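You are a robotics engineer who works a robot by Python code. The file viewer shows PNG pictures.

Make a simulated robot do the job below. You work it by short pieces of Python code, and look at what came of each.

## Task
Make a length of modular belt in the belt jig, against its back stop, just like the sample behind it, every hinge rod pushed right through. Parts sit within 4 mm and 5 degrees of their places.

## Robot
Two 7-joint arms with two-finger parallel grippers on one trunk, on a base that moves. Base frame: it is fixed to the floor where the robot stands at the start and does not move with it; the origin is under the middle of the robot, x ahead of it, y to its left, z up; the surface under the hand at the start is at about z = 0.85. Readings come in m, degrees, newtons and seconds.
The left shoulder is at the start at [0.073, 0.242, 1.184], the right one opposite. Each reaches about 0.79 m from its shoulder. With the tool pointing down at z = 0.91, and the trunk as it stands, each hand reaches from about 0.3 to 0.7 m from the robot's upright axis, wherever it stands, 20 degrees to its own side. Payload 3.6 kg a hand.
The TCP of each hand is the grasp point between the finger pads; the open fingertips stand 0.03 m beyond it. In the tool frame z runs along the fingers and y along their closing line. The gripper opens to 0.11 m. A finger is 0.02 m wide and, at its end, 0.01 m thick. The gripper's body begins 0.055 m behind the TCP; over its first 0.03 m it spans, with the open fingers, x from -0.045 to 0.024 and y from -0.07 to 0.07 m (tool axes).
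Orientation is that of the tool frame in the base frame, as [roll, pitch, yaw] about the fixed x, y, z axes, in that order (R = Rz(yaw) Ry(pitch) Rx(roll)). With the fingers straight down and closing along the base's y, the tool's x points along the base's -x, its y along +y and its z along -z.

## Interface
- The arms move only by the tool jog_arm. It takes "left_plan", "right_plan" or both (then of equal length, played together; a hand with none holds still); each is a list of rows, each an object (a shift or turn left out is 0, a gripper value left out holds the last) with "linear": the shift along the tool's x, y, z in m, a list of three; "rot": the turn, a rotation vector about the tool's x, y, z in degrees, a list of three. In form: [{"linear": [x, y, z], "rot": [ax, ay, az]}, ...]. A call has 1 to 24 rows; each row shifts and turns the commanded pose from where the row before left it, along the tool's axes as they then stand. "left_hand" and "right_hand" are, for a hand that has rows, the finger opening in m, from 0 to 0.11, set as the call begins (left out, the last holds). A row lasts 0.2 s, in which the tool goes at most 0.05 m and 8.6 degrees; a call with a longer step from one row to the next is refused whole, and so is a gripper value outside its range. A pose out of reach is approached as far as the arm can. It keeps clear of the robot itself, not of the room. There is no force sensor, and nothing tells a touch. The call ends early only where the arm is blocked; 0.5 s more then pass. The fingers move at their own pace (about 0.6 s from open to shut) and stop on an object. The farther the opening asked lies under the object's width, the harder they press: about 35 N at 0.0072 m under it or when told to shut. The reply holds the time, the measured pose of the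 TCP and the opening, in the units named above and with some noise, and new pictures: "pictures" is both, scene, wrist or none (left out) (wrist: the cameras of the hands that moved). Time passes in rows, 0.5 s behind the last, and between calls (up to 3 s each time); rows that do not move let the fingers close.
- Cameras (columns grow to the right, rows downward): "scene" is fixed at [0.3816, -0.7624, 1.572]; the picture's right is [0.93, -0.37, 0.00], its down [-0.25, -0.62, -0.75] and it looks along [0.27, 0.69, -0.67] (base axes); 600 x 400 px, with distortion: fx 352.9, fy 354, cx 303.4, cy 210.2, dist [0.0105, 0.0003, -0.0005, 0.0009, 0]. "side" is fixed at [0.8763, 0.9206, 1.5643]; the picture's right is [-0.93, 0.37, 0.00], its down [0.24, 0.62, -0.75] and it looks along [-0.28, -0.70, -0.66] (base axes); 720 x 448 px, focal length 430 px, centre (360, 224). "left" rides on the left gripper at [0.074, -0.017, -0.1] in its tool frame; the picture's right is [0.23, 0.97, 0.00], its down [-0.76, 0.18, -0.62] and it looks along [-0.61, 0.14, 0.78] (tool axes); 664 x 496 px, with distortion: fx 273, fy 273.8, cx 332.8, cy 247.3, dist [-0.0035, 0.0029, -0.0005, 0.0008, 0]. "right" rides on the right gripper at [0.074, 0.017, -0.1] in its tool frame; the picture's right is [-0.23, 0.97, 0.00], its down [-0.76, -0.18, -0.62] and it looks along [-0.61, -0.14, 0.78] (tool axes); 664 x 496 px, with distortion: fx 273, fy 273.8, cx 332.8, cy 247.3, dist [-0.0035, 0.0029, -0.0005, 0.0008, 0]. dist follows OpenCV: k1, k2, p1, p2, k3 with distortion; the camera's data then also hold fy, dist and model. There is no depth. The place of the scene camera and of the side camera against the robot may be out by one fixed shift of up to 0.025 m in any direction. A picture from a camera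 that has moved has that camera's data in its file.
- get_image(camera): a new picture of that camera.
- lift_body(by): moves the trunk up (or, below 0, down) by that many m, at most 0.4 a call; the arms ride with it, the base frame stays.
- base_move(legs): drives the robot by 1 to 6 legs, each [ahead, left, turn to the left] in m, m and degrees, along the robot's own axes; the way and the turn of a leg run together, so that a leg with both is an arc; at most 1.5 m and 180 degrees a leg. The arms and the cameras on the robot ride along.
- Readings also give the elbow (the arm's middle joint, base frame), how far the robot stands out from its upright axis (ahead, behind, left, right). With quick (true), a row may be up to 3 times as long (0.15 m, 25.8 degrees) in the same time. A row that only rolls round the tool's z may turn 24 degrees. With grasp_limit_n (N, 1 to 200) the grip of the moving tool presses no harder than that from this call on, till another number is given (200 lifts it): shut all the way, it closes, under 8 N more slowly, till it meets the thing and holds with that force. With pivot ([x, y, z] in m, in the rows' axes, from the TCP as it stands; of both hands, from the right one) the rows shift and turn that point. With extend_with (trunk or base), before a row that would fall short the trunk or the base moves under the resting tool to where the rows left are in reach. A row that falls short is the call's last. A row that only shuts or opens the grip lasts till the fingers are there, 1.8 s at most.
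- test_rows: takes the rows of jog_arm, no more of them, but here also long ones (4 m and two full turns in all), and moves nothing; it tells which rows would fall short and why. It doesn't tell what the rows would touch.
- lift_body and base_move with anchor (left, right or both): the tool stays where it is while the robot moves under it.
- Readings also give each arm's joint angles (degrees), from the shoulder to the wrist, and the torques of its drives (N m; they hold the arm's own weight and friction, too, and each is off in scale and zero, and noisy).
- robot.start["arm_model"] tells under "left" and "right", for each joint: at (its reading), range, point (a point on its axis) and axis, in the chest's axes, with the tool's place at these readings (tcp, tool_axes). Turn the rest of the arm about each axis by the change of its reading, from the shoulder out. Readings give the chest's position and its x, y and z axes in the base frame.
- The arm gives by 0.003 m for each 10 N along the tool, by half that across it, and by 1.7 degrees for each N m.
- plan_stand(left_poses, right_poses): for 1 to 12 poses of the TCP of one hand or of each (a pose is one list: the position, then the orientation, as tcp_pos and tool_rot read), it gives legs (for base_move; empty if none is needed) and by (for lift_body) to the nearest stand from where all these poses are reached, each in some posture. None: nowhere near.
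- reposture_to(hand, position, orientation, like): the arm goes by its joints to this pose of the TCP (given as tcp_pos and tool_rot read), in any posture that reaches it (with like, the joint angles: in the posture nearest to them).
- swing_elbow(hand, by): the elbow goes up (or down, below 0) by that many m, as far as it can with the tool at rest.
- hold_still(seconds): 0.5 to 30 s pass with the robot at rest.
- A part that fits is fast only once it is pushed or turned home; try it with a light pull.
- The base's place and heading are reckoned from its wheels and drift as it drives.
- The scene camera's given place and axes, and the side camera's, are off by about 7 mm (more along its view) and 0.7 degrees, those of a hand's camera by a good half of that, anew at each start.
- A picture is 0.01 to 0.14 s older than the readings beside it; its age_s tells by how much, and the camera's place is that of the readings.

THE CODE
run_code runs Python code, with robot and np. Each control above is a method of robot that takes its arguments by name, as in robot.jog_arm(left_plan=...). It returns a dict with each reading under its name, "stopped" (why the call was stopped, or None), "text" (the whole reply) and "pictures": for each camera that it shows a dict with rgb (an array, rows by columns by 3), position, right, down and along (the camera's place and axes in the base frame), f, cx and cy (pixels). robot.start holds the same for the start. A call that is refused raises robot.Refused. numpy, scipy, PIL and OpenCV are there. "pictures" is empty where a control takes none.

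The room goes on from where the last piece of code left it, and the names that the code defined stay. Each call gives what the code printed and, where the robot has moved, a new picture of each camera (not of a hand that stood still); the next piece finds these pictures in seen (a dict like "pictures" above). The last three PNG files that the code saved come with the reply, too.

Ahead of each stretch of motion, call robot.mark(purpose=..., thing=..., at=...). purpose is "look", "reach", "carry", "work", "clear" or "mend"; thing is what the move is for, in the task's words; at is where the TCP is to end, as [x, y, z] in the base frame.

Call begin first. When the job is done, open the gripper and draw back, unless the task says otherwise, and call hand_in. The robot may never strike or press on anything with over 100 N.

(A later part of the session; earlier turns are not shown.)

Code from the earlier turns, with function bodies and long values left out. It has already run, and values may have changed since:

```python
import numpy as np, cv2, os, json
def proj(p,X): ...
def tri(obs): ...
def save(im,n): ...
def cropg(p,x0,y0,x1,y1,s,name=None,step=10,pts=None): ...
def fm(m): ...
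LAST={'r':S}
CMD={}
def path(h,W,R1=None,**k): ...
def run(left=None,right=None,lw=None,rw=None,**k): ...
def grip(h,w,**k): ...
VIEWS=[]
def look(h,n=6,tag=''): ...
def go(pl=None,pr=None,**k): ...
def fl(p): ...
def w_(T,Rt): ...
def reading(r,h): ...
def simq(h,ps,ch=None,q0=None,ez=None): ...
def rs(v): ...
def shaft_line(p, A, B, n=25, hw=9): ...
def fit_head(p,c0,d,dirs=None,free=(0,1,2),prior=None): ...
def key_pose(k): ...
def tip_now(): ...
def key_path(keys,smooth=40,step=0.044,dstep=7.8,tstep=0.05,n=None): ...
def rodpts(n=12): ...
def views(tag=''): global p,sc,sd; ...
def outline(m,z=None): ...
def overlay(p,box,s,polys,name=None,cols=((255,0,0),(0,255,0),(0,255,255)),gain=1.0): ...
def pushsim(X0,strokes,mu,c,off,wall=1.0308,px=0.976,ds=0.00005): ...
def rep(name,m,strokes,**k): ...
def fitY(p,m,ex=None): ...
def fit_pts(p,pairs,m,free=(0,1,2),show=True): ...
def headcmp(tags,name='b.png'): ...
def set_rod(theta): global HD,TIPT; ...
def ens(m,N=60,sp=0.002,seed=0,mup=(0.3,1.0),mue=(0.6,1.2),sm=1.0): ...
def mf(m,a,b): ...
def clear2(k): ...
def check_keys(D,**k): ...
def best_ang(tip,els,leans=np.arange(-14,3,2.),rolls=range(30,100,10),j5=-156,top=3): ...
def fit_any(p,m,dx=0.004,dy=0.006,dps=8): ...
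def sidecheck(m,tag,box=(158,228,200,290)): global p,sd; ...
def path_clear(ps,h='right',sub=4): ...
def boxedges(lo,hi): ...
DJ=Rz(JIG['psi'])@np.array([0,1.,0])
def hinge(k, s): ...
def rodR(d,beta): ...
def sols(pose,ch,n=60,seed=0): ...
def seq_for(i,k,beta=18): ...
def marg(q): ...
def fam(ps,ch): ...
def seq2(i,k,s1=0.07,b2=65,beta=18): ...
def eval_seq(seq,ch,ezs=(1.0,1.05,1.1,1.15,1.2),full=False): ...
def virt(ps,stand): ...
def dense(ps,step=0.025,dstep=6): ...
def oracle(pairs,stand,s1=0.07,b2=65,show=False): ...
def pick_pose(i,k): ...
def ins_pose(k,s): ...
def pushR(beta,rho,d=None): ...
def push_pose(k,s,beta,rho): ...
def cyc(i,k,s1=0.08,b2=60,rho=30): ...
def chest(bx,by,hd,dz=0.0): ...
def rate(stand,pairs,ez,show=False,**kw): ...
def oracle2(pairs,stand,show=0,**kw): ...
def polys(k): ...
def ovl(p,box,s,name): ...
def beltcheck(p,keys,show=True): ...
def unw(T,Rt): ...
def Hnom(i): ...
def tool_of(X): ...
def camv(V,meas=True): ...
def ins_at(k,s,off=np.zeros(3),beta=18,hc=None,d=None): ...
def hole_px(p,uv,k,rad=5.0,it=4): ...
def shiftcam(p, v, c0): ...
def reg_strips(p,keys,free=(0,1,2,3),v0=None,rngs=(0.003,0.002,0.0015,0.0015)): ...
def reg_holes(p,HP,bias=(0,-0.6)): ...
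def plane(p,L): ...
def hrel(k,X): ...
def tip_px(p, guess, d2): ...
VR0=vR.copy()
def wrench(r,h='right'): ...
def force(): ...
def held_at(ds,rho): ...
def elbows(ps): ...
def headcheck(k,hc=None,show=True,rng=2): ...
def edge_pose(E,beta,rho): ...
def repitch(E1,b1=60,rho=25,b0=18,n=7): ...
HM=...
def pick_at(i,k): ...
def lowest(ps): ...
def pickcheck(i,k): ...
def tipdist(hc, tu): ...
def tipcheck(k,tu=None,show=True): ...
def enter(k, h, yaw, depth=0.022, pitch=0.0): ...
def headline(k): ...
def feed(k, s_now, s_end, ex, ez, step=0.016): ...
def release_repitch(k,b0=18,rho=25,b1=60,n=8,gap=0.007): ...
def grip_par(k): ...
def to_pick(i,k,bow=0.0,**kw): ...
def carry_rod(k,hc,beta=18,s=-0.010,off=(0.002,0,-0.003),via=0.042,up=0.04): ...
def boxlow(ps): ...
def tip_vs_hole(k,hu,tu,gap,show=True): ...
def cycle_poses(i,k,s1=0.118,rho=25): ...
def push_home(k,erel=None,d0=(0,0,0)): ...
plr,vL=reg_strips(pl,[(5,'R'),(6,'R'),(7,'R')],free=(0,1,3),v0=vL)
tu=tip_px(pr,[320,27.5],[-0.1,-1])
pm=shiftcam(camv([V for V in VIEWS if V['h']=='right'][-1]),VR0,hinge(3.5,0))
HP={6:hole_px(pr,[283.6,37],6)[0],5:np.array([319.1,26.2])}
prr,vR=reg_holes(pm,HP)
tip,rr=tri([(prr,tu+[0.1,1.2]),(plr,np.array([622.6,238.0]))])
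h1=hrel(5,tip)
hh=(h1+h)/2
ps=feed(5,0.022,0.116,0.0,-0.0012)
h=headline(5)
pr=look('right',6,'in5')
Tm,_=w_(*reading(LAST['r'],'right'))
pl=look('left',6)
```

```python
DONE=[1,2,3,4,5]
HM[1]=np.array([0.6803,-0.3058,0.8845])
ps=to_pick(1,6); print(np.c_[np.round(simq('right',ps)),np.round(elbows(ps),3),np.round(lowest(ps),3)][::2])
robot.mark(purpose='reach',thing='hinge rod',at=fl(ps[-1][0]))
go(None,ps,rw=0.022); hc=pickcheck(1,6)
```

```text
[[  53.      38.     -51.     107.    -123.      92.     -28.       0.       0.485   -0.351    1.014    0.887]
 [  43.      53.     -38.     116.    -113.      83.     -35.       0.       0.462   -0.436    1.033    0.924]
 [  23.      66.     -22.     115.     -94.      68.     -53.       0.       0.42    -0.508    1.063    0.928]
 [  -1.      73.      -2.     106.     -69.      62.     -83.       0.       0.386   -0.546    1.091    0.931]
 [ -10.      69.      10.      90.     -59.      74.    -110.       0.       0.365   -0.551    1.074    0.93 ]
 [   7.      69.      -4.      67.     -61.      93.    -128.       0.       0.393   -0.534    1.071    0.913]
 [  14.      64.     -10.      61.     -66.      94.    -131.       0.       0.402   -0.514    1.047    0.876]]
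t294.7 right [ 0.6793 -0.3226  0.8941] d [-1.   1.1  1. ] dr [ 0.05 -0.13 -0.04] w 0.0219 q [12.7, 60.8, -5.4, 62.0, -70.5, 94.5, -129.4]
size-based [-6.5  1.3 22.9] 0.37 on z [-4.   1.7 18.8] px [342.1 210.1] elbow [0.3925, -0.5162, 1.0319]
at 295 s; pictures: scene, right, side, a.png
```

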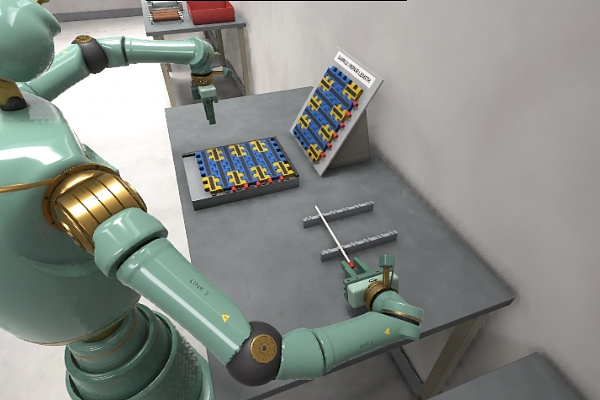

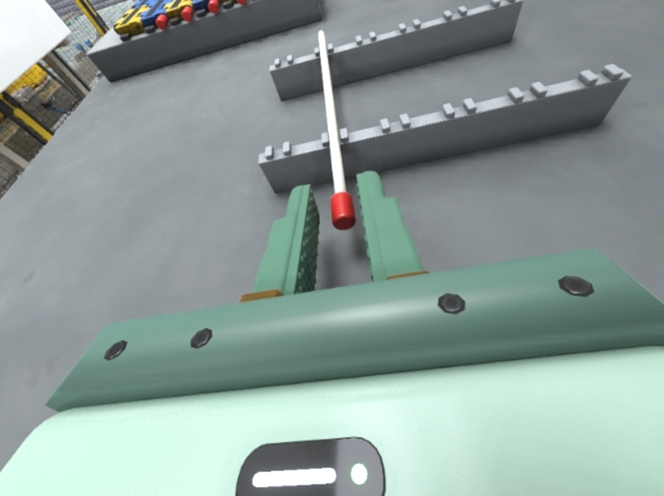

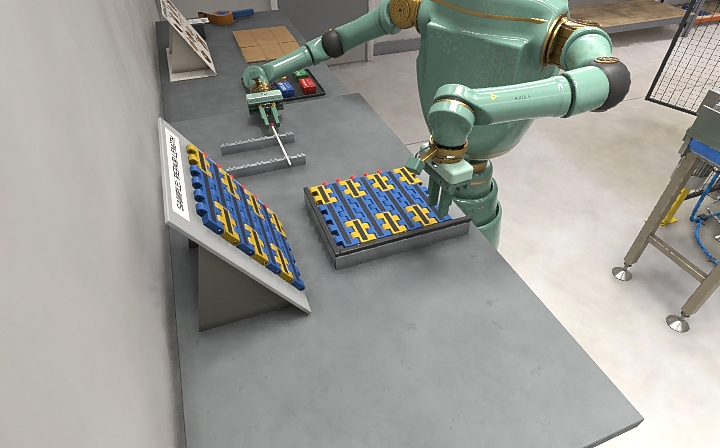

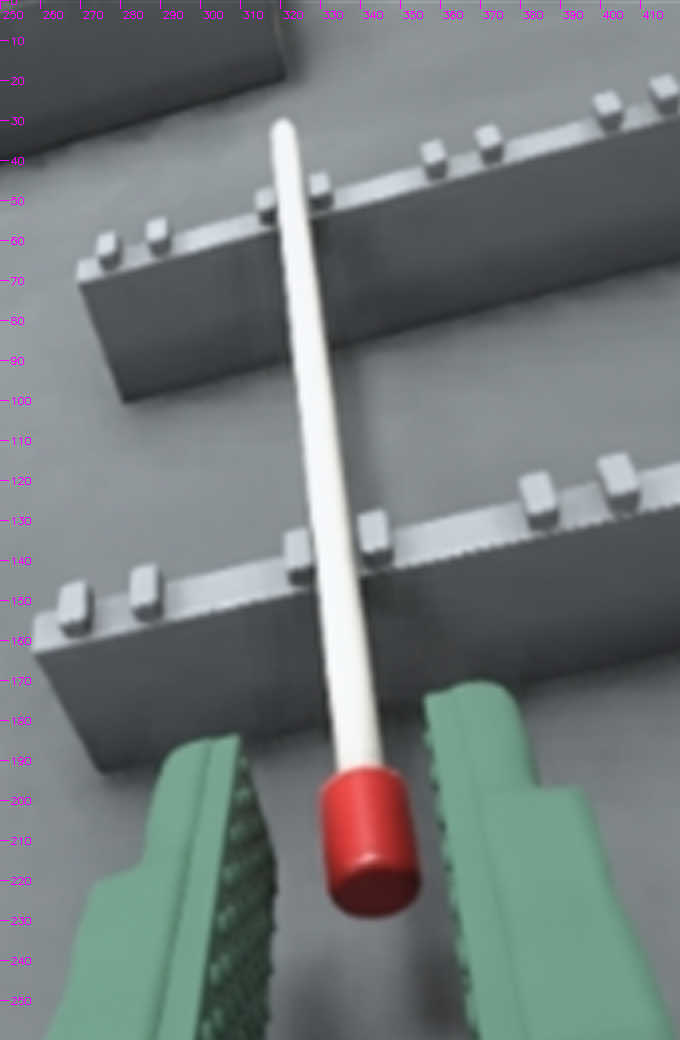

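```python
T,R=CMD['right']
robot.mark(purpose='reach',thing='hinge rod',at=fl(T+[0.0016,0,0]))
run(right=[(T+[0.0016,0,0],R)]); grip('right',0.002)
HCT=np.array([-0.005,0,0.0205])
ps=carry_rod(6,HCT,beta=18,s=-0.0125,off=(0.002,0,-0.0035))
print(np.c_[np.round(simq('right',ps)),np.round(elbows(ps),3),np.round([hrel(6,p_[0]+p_[1]@HCT+0.2375*DJ) for p_ in ps])][-5:])
robot.mark(purpose='carry',thing='hinge rod',at=fl(ps[-1][0]))
go(None,ps); print(LAST['r']['right_elbow'],LAST['r']['right_joint torques']); headline(6)
pr=look('right',10,'tip6'); save(cropg(dict(pr,rgb=np.clip(pr['rgb']*1.4,0,255).astype(np.uint8)),275,0,365,55,12),'b.png')
pl=look('left',8); plr,vL=reg_strips(pl,[(7,'R'),(6,'R'),(5,'R')],free=(0,1,3),v0=vL)
u=proj(plr,hinge(6,0)); save(cropg(pl,int(u[0])-30,int(u[1])-20,int(u[0])+50,int(u[1])+35,11,pts=[u]),'c.png')
T,R=CMD['right']; pp=dense([(T,R),(T+DJ*0.125,R),edge_pose(hinge(6,-0.135),60,25),edge_pose(hinge(6,-0.016),60,25)]); print(np.c_[np.round(simq('right',pp)),np.round(elbows(pp),3)][::2])
```

```text
t295.4 right [ 0.681  -0.3225  0.8939] d [-1.   1.2  0.8] dr [-0.09 -0.08 -0.05] w 0.0219 q [13.4, 60.7, -5.9, 61.4, -70.8, 94.8, -129.6]
t296.1 right [ 0.6813 -0.3222  0.8943] d [-0.6  1.5  1.2] dr [-0.09 -0.11 -0.09] w 0.0101 q [13.5, 60.7, -5.9, 61.4, -70.8, 94.7, -129.5]
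[[ -44.      50.      32.     124.     -67.      60.    -102.       0.       0.233   -0.574    1.051   40.     -64.      23.   ]
 [ -46.      48.      27.     129.     -71.      54.    -100.       0.       0.22    -0.572    1.047   10.     -42.      12.   ]
 [ -44.      48.      22.     130.     -72.      51.     -99.       0.       0.222   -0.569    1.041    2.     -27.       2.   ]
 [ -42.      49.      19.     130.     -73.      48.     -97.       0.       0.229   -0.567    1.037    2.     -18.      -2.   ]
 [ -41.      49.      17.     130.     -74.      47.     -96.       0.       0.234   -0.566    1.034    2.     -11.      -4.   ]]
t298.6 right [ 0.4366 -0.1887  0.9072] d [-0.6 -0.3 -0.9] dr [-0.17 -0.03 -0.1 ] w 0.0101 q [-38.6, 44.6, 18.0, 129.4, -79.7, 52.0, -94.4]
[0.2134, -0.5568, 1.0189] [-1.22, 3.76, 5.34, 4.04, 0.88, 0.01, -0.03]
head by readings [   1.45 -249.27   -4.47]
reg [ 0.88 -0.08 -2.  ] 0.28 n[66, 125, 66] ends[22, 31, 22] rms0.24
[[ -38.      45.      18.     129.     -80.      52.     -94.       0.       0.22    -0.556    1.019]
 [ -28.      47.       5.     131.     -88.      43.     -81.       0.       0.255   -0.543    1.001]
 [ -15.      47.      -8.     131.    -102.      38.     -65.       0.       0.289   -0.518    0.978]
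 [  -6.      47.     -15.     132.    -115.      44.     -49.       0.       0.316   -0.5      0.969]
 [   2.      51.     -18.     133.    -121.      56.     -39.       0.       0.349   -0.496    0.98 ]
 [  11.      53.     -23.     132.    -123.      68.     -34.       0.       0.381   -0.485    0.991]
 [  22.      53.     -29.     129.    -123.      81.     -31.       0.       0.411   -0.468    1.   ]
 [  32.      52.     -35.     126.    -122.      93.     -30.       0.       0.437   -0.447    1.009]
 [  39.      43.     -41.     121.    -128.      95.     -27.       0.       0.452   -0.399    0.992]
 [  44.      35.     -46.     115.    -132.      97.     -25.       0.       0.463   -0.351    0.984]]
at 299 s; pictures: scene, right, side, b.png, c.png
```

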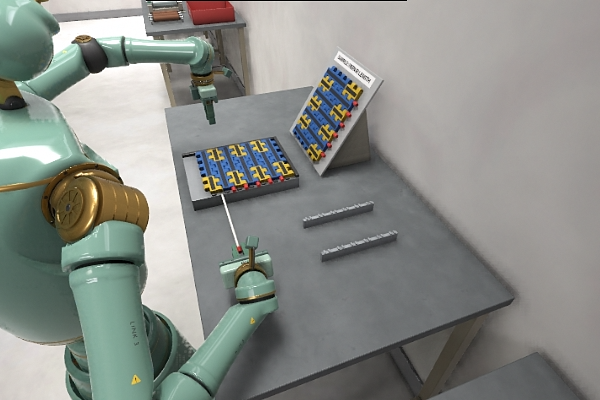

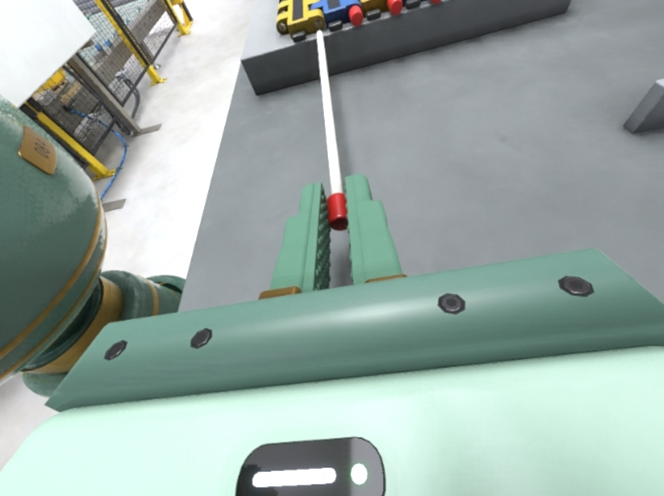

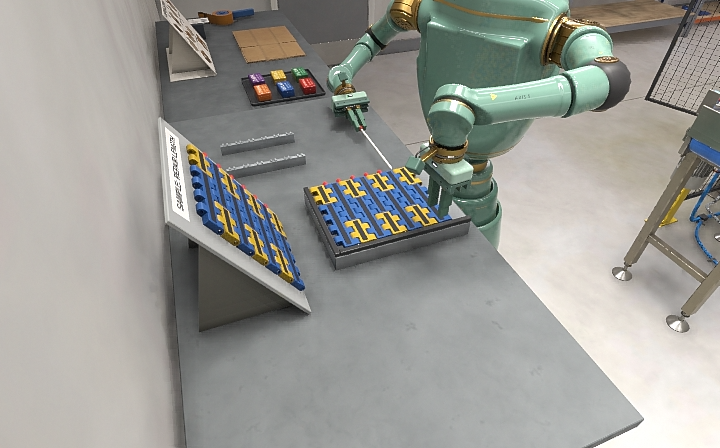

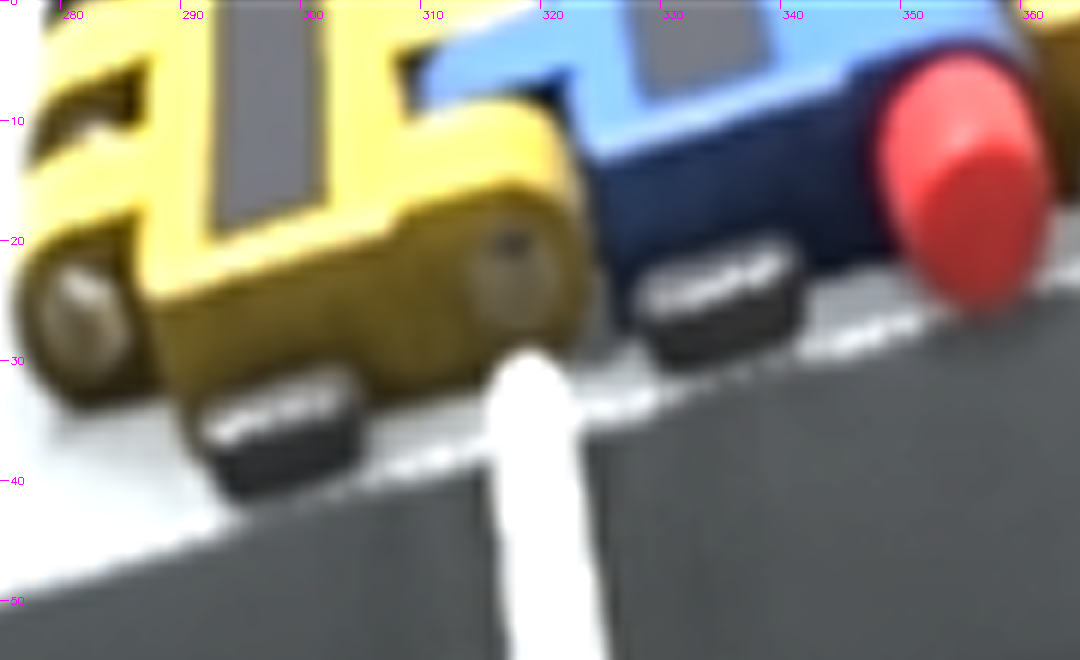

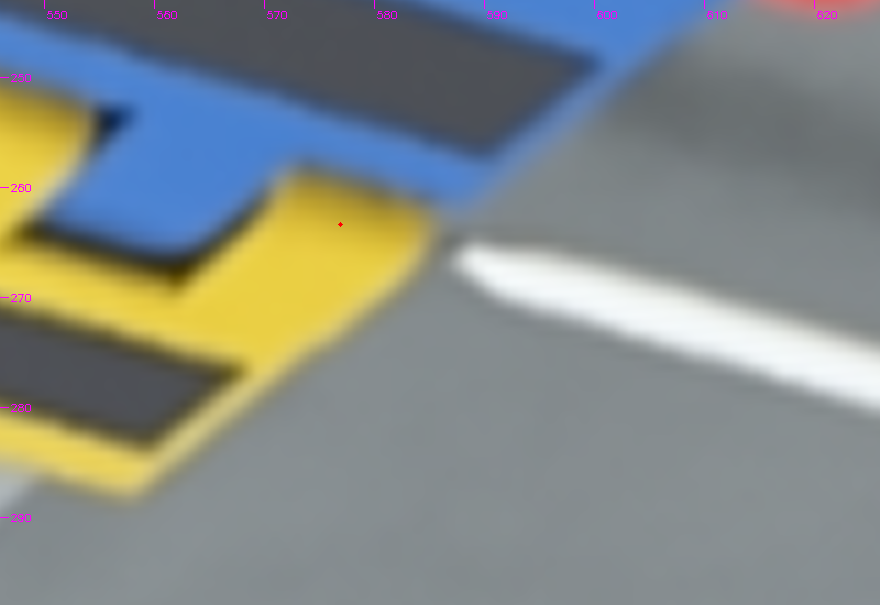

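```python
tu=tip_px(pr,[319,29.3],[-0.1,-1]); print(tu)
pm=shiftcam(camv([V for V in VIEWS if V['h']=='right'][-1]),VR0,hinge(3.5,0))
HP={6:hole_px(pr,[317.7,22.6],6)[0]}; print(HP); HP[6]=np.array([317.7,23.1])
prr,vR=reg_holes(pm,HP)
tip,rr=tri([(prr,tu+[0.1,1.2]),(plr,np.array([586.7,265.8]))]); h1=hrel(6,tip); print(h1,rr)
h=tip_vs_hole(6,[317.7,22.5],tu,-h1[1]*1e-3-0.0005)
hh=(h1+h)/2; print(hh)
if abs(hh[0])<2 and abs(hh[2])<3.2:
    ps=enter(6,[hh[0],hh[1],hh[2]],0.0)
    tau0=np.array(LAST['r']['right_joint torques'])
    robot.mark(purpose='work',thing='hinge rod',at=fl(ps[-1][0]))
    go(None,ps); force(); h=headline(6)
    pr=look('right',6,'in6'); save(cropg(pr,250,0,400,240,4.5),'b.png'); print(LAST['r']['right_elbow'])
    pl=look('left',6); save(cropg(pl,360,170,664,310,4),'c.png')
```

```text
[318.7457  29.7274]
{6: array([317.9136,  23.4927])}
holes [-0.64  0.28  1.03] 0.00 [0. 0.]
[ -0.25 -15.24  -2.05] [array([-0.3, -0.1]), array([ 0.2, -0.2])]
rod in tool: pitch 17.92 yaw -0.35 dist 0.3472
tip - hole [ -0.01 -14.74  -2.35] hole vs map [ 0.45  2.96 -3.18]
[ -0.1322 -14.99    -2.1986]
t300.0 right [ 0.438  -0.1497  0.9097] d [ 0.3  1.8 -0.6] dr [-0.2  -0.13 -0.23] w 0.0101 q [-30.9, 46.8, 8.9, 131.5, -86.5, 45.2, -83.1]
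dtau [ 0.78  0.36 -0.15  0.32 -0.04 -0.2   0.  ] F on env [ 1.3  3.7 -0.8] per N along y [ 0.13 -0.06 -0.12  0.19  0.04 -0.   -0.  ]
head by readings [   2.49 -210.24   -1.99]
[0.2429, -0.5502, 1.0057]
at 300 s; pictures: scene, right, side, a.png, b.png, c.png
```

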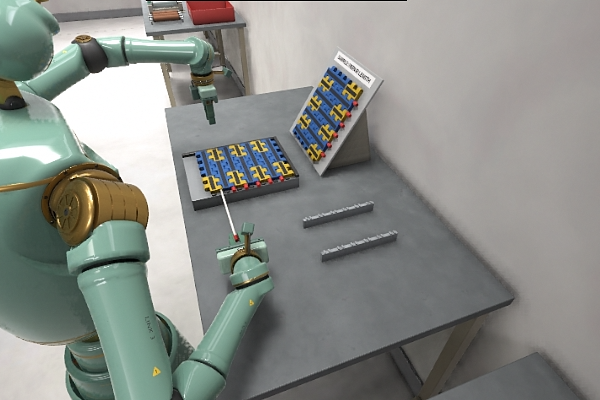

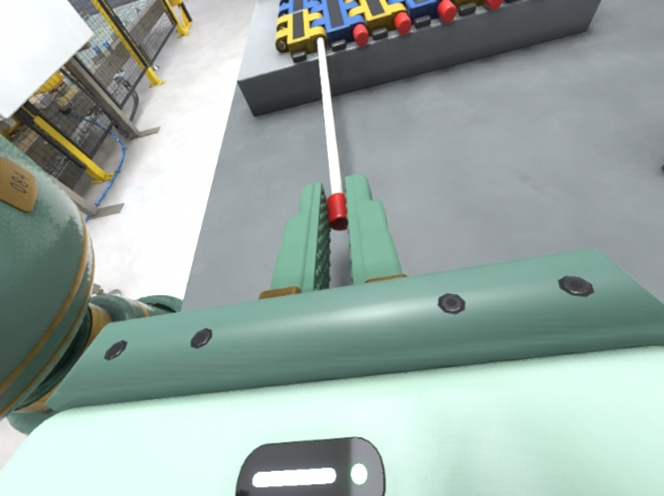

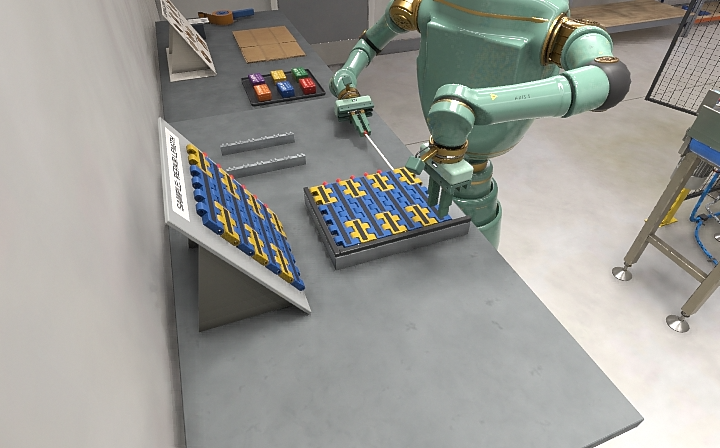

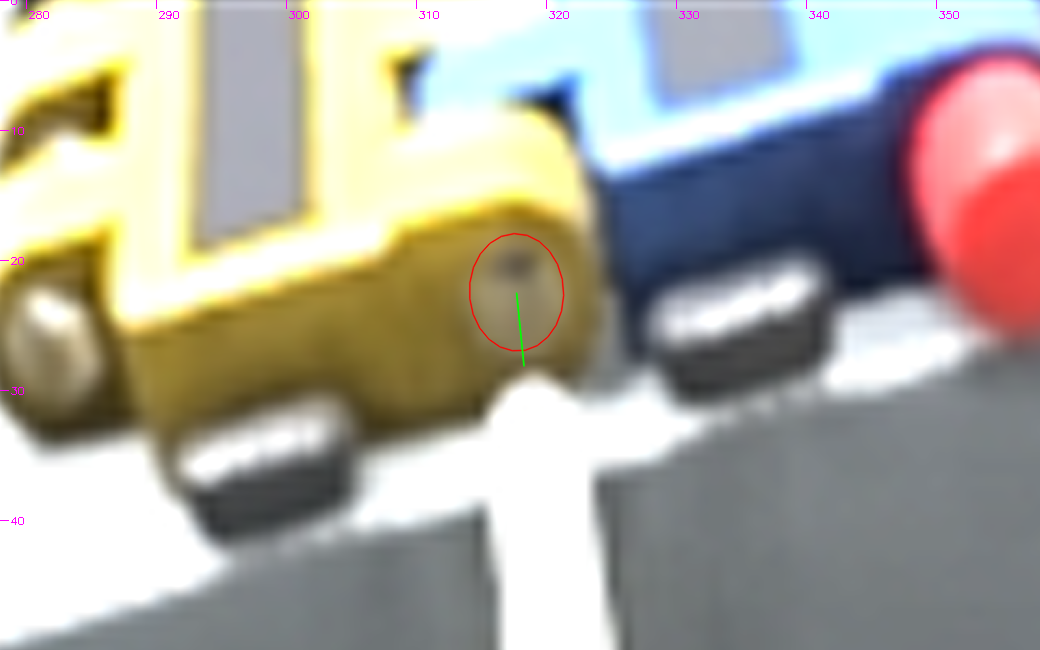

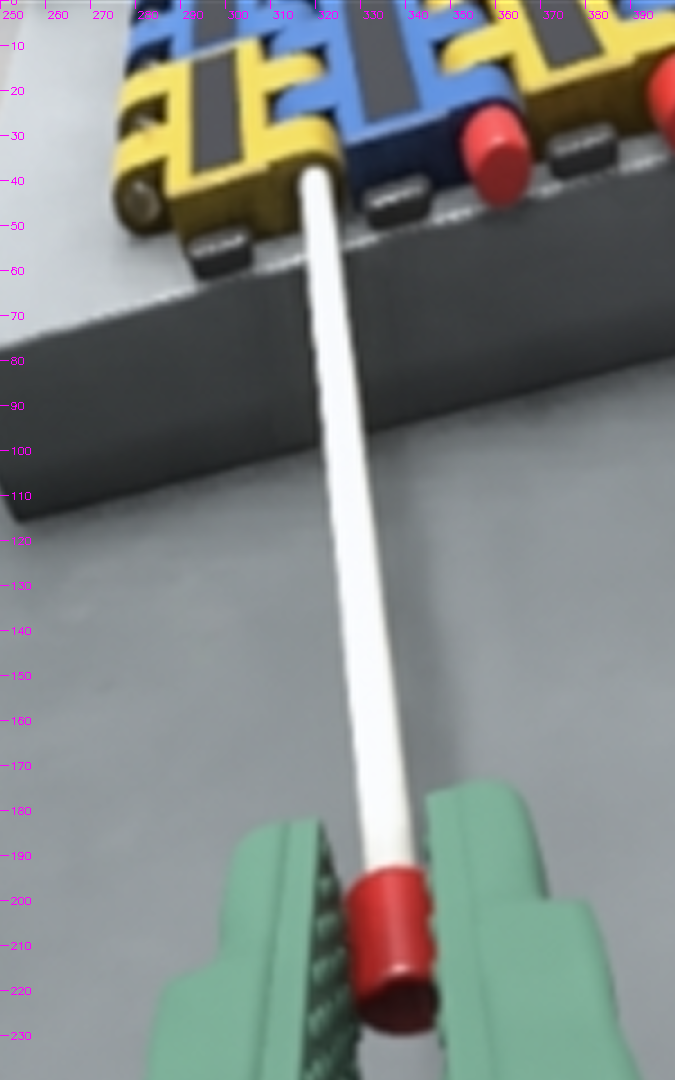

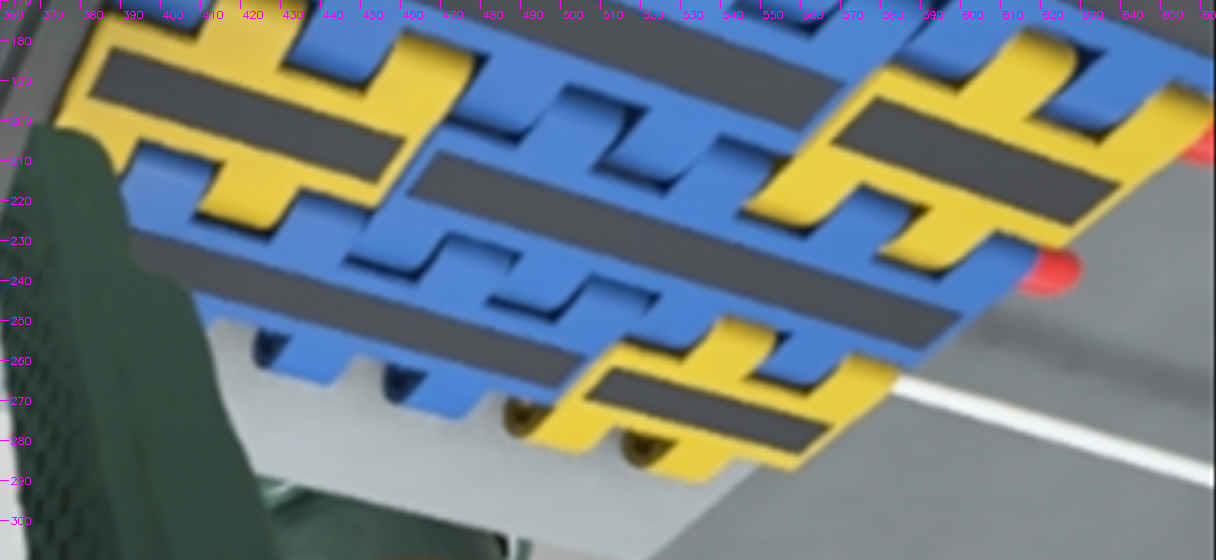

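```python
ps=feed(6,0.023,0.116,0.001,0.0005)
robot.mark(purpose='work',thing='hinge rod',at=fl(ps[-1][0]))
go(None,ps); print(LAST['r']['right_elbow'],LAST['r']['right_joint torques']); h=headline(6)
pr=look('right',6,'in6'); save(cropg(pr,230,20,430,240,4.5),'b.png')
Tm,_=w_(*reading(LAST['r'],'right'))
if abs((Tm-CMD['right'][0])[1]-0.001)<0.0028:
    EREL=np.array([0.0005,-0.016,-0.0035]); d=release_repitch(6,rho=25)
pl=look('left',6); save(cropg(pl,360,170,664,310,4),'c.png')
```

```text
t301.9 right [ 0.437  -0.0574  0.9094] d [-0.8  1.1 -0.4] dr [-0.26 -0.06  0.09] w 0.0101 q [-8.6, 42.6, -14.0, 130.9, -113.1, 41.0, -56.3]
[0.2891, -0.4957, 0.9564] [1.55, 3.31, 4.64, 4.72, 0.71, -0.47, -0.09]
head by readings [   0.34 -117.97   -2.27]
elbow [0.959 0.966 0.974 0.982 0.99  0.995 0.999 1.001] q [  31.   51.  -34.  125. -124.   94.  -31.    0.]
t302.6 right [ 0.4377 -0.0573  0.9087] d [-0.   1.2 -1. ] dr [-0.29 -0.07  0.07] w 0.0185 q [-8.4, 42.6, -14.1, 130.8, -113.1, 41.1, -56.3]
t304.6 right [ 0.4456 -0.0756  0.9147] d [0.2 1.3 0.8] dr [-0.13  0.11 -0.19] w 0.0185 q [31.1, 50.6, -34.3, 124.8, -123.9, 94.1, -31.0]
end - edge [-1.4  8.7 -2.4] 0.25 px [326.8 147.4] [0.4293, -0.4474, 1.0036]
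at 305 s; pictures: scene, right, side, b.png, c.png
```

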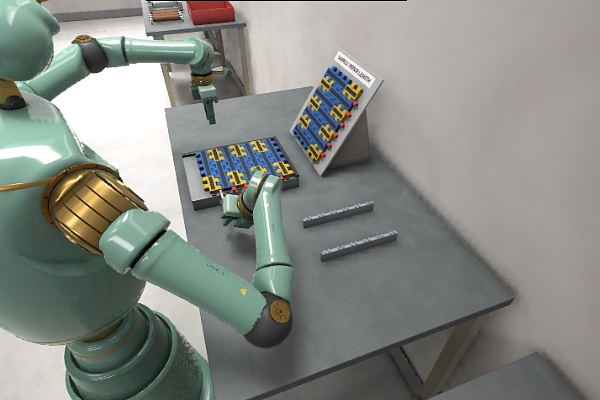

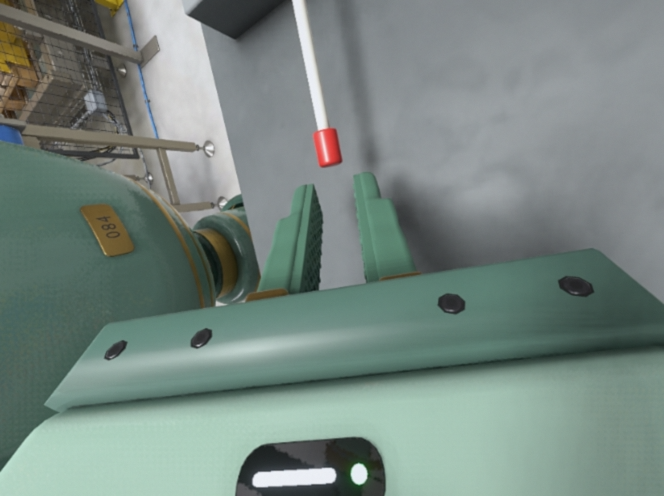

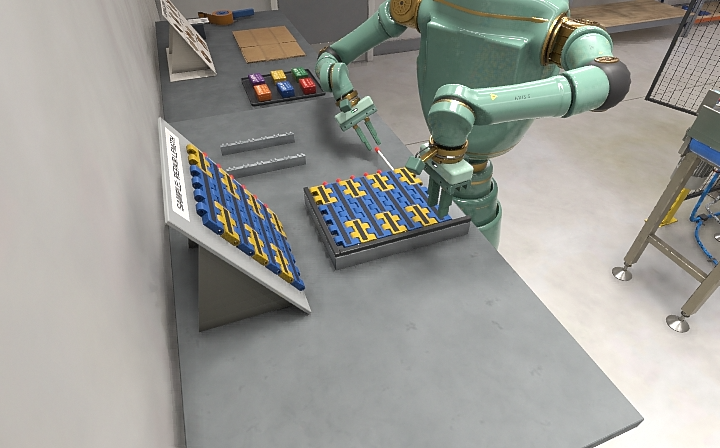

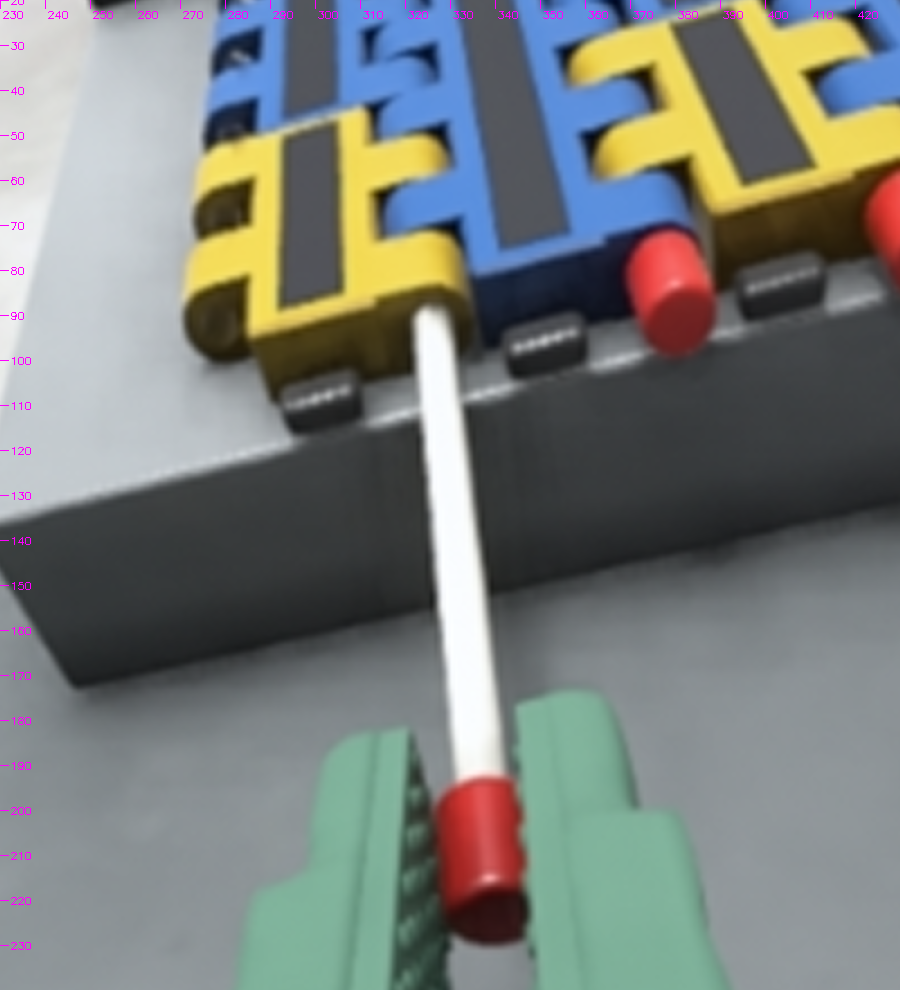

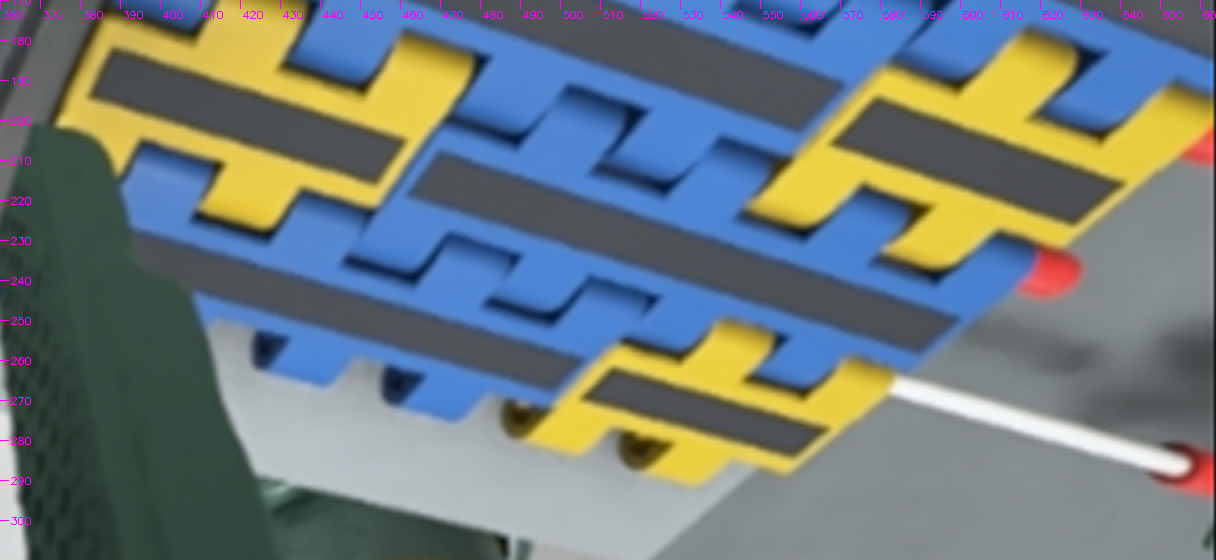

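```python
push_home(6,erel=np.array([0.0003,-0.0161,-0.004]),d0=(-0.0005,0,-0.0003)); pl=look('left',8); save(cropg(pl,320,0,664,300,3.5),'c.png')
```

```text
elbow [ 0.462 -0.327  0.978] 0.978 [  46.   31.  -46.  111. -135.   98.  -26.    0.]
t307.2 right [0.4461 0.0413 0.9154] d [-0.4  0.9  1. ] dr [-0.22  0.17 -0.13] w 0.0 q [45.6, 30.7, -46.3, 110.8, -134.7, 98.0, -25.8]
[0.4576, -0.3294, 0.9797] [8.5, -0.5, 6.67, 3.33, 0.49, -0.31, -0.02]
at 307 s; pictures: scene, right, side, a.png, c.png
```

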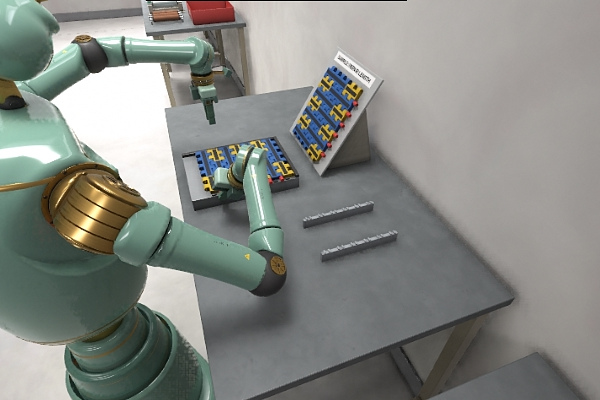

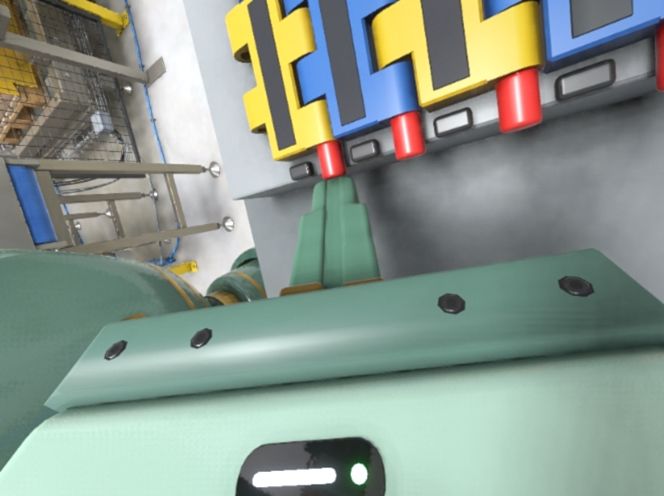

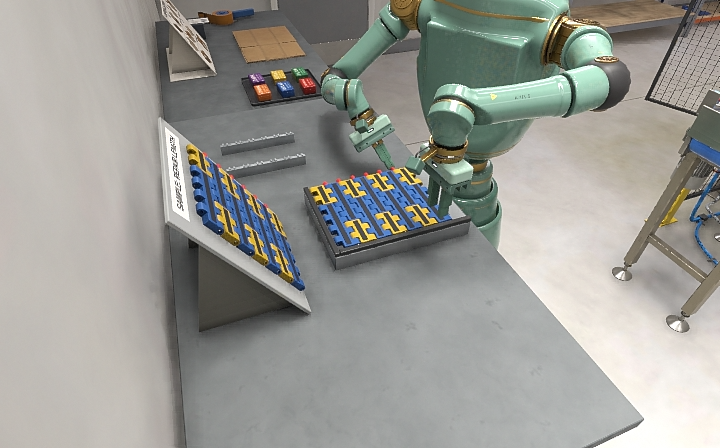

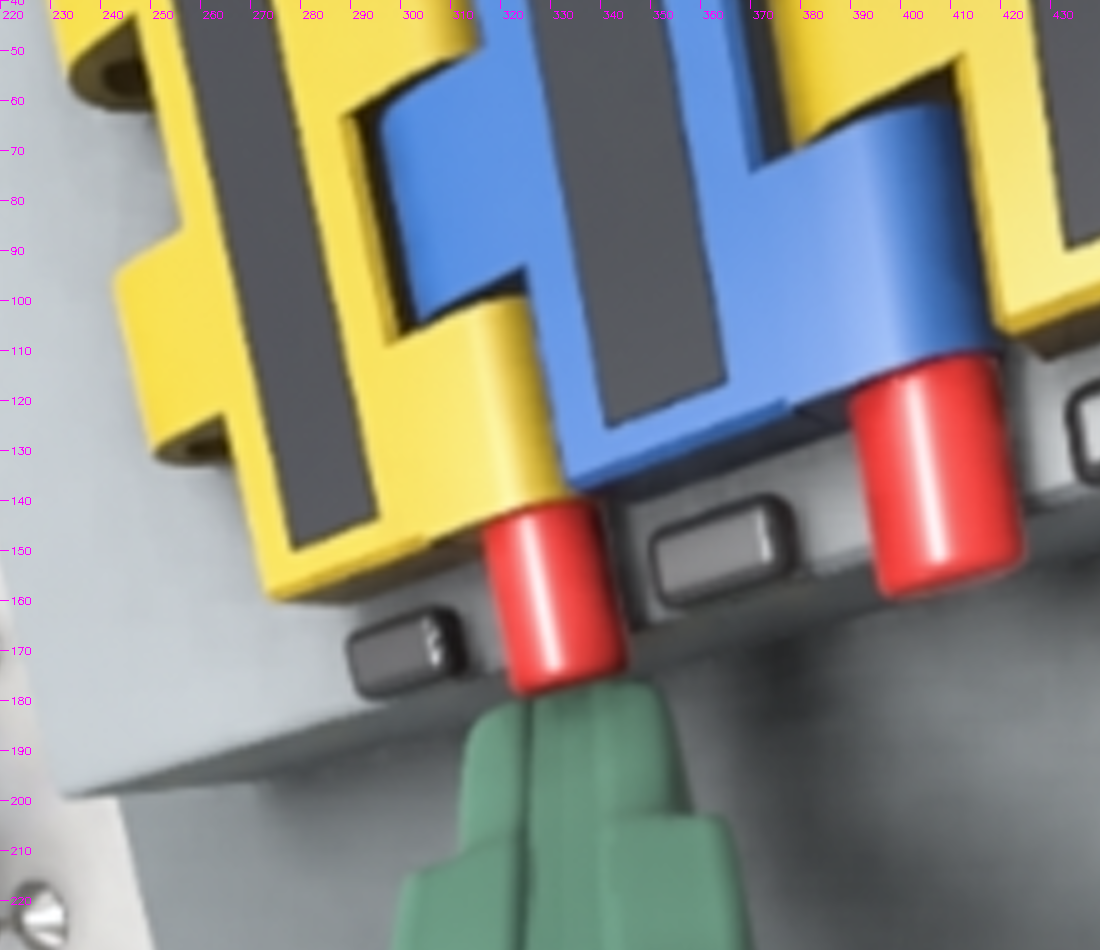

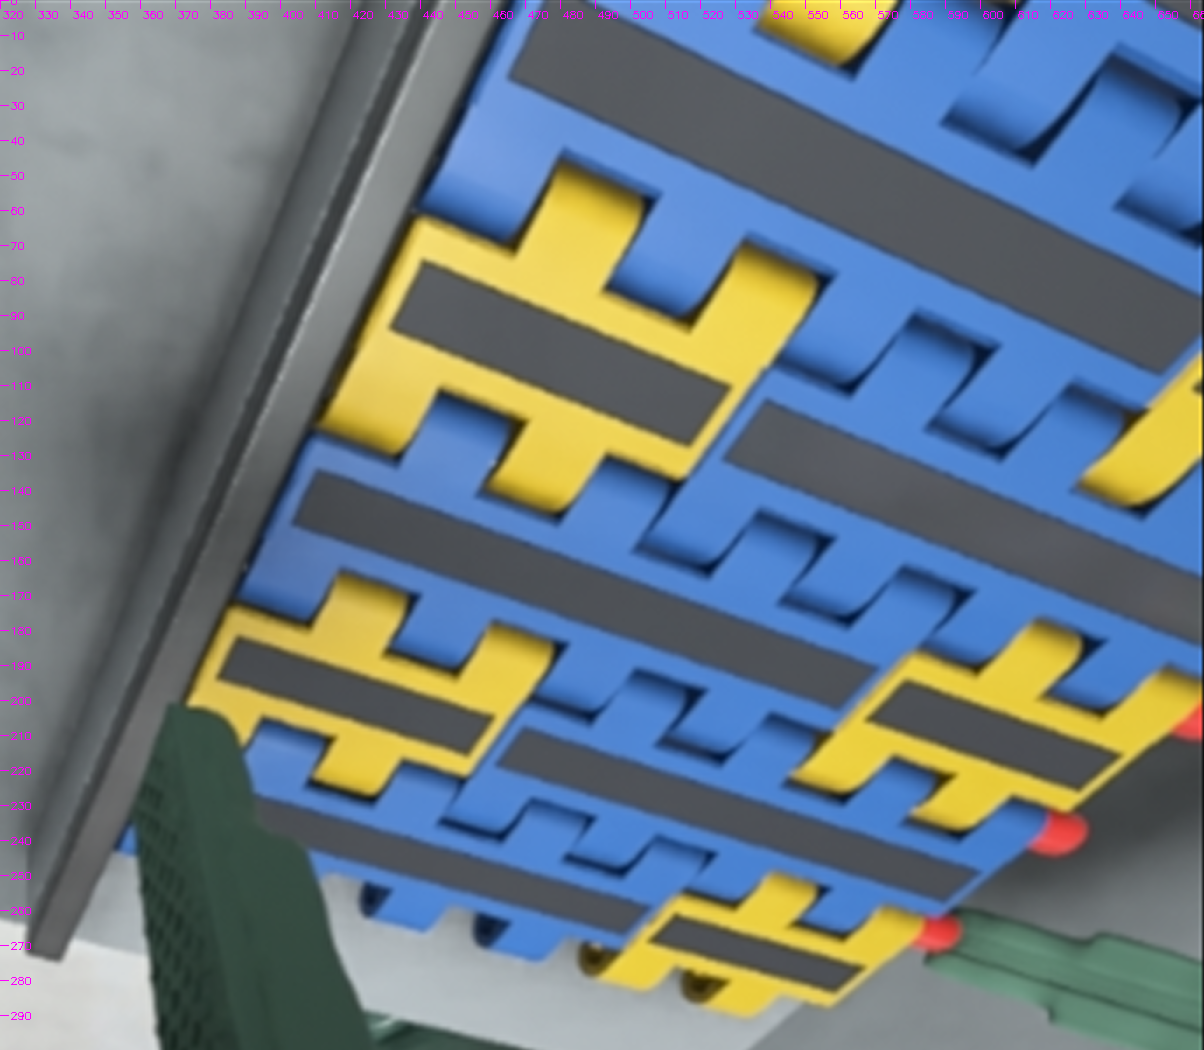

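```python
DONE=[1,2,3,4,5,6]
T,R=CMD['right']; tgt=np.array([0.53,-0.09,1.04]); R1=pushR(30,5)
psr=path('right',[T-0.035*DJ+[0,0,0.015],tgt],R1,rad=0.025,rspan=(0.15,1))
psl=path('left',[np.array([0.44,0.42,1.06])],CMD['left'][1],n=len(psr))
print(np.c_[np.round(simq('right',psr)),np.round(elbows(psr),3)])
robot.mark(purpose='clear',thing='modular belt',at=fl(tgt))
go(psl,psr,lw=0.06,rw=0.06)
pr=look('right',10,'final'); pl=look('left',10,'final'); sc=look('scene',10); sd=look('side',10)
save(cropg(pr,120,0,540,240,3,step=0),'a.png'); save(cropg(sc,170,40,400,220,5,step=0),'b.png'); save(cropg(sd,150,110,490,320,4,step=0),'c.png')
```

```text
[[  44.      34.     -45.     114.    -133.      98.     -26.       0.       0.461   -0.343    0.982]
 [  41.      39.     -39.     120.    -131.      96.     -27.       0.       0.456   -0.377    0.988]
 [  37.      44.     -32.     124.    -128.      92.     -29.       0.       0.448   -0.405    0.993]
 [  32.      48.     -25.     127.    -124.      87.     -31.       0.       0.438   -0.431    0.999]
 [  27.      51.     -16.     128.    -119.      82.     -35.       0.       0.426   -0.454    1.005]
 [  21.      53.      -7.     129.    -113.      77.     -39.       0.       0.412   -0.473    1.008]
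 [  18.      53.      -3.     129.    -110.      75.     -41.       0.       0.405   -0.48     1.008]]
t309.1 left [0.4382 0.42   1.0614] d [-1.8 -0.   1.4] dr [ 0.01  0.   -0.05] w 0.0596 q [110.1, 36.9, -98.7, 68.7, 135.8, -112.1, -136.6]
t309.1 right [ 0.5299 -0.089   1.0409] d [-0.1  1.   0.9] dr [-0.23 -0.22  0.09] w 0.0601 q [18.8, 52.4, -2.3, 129.3, -111.6, 76.6, -41.3]
at 309 s; pictures: scene, right, left, side, a.png, b.png, c.png
```

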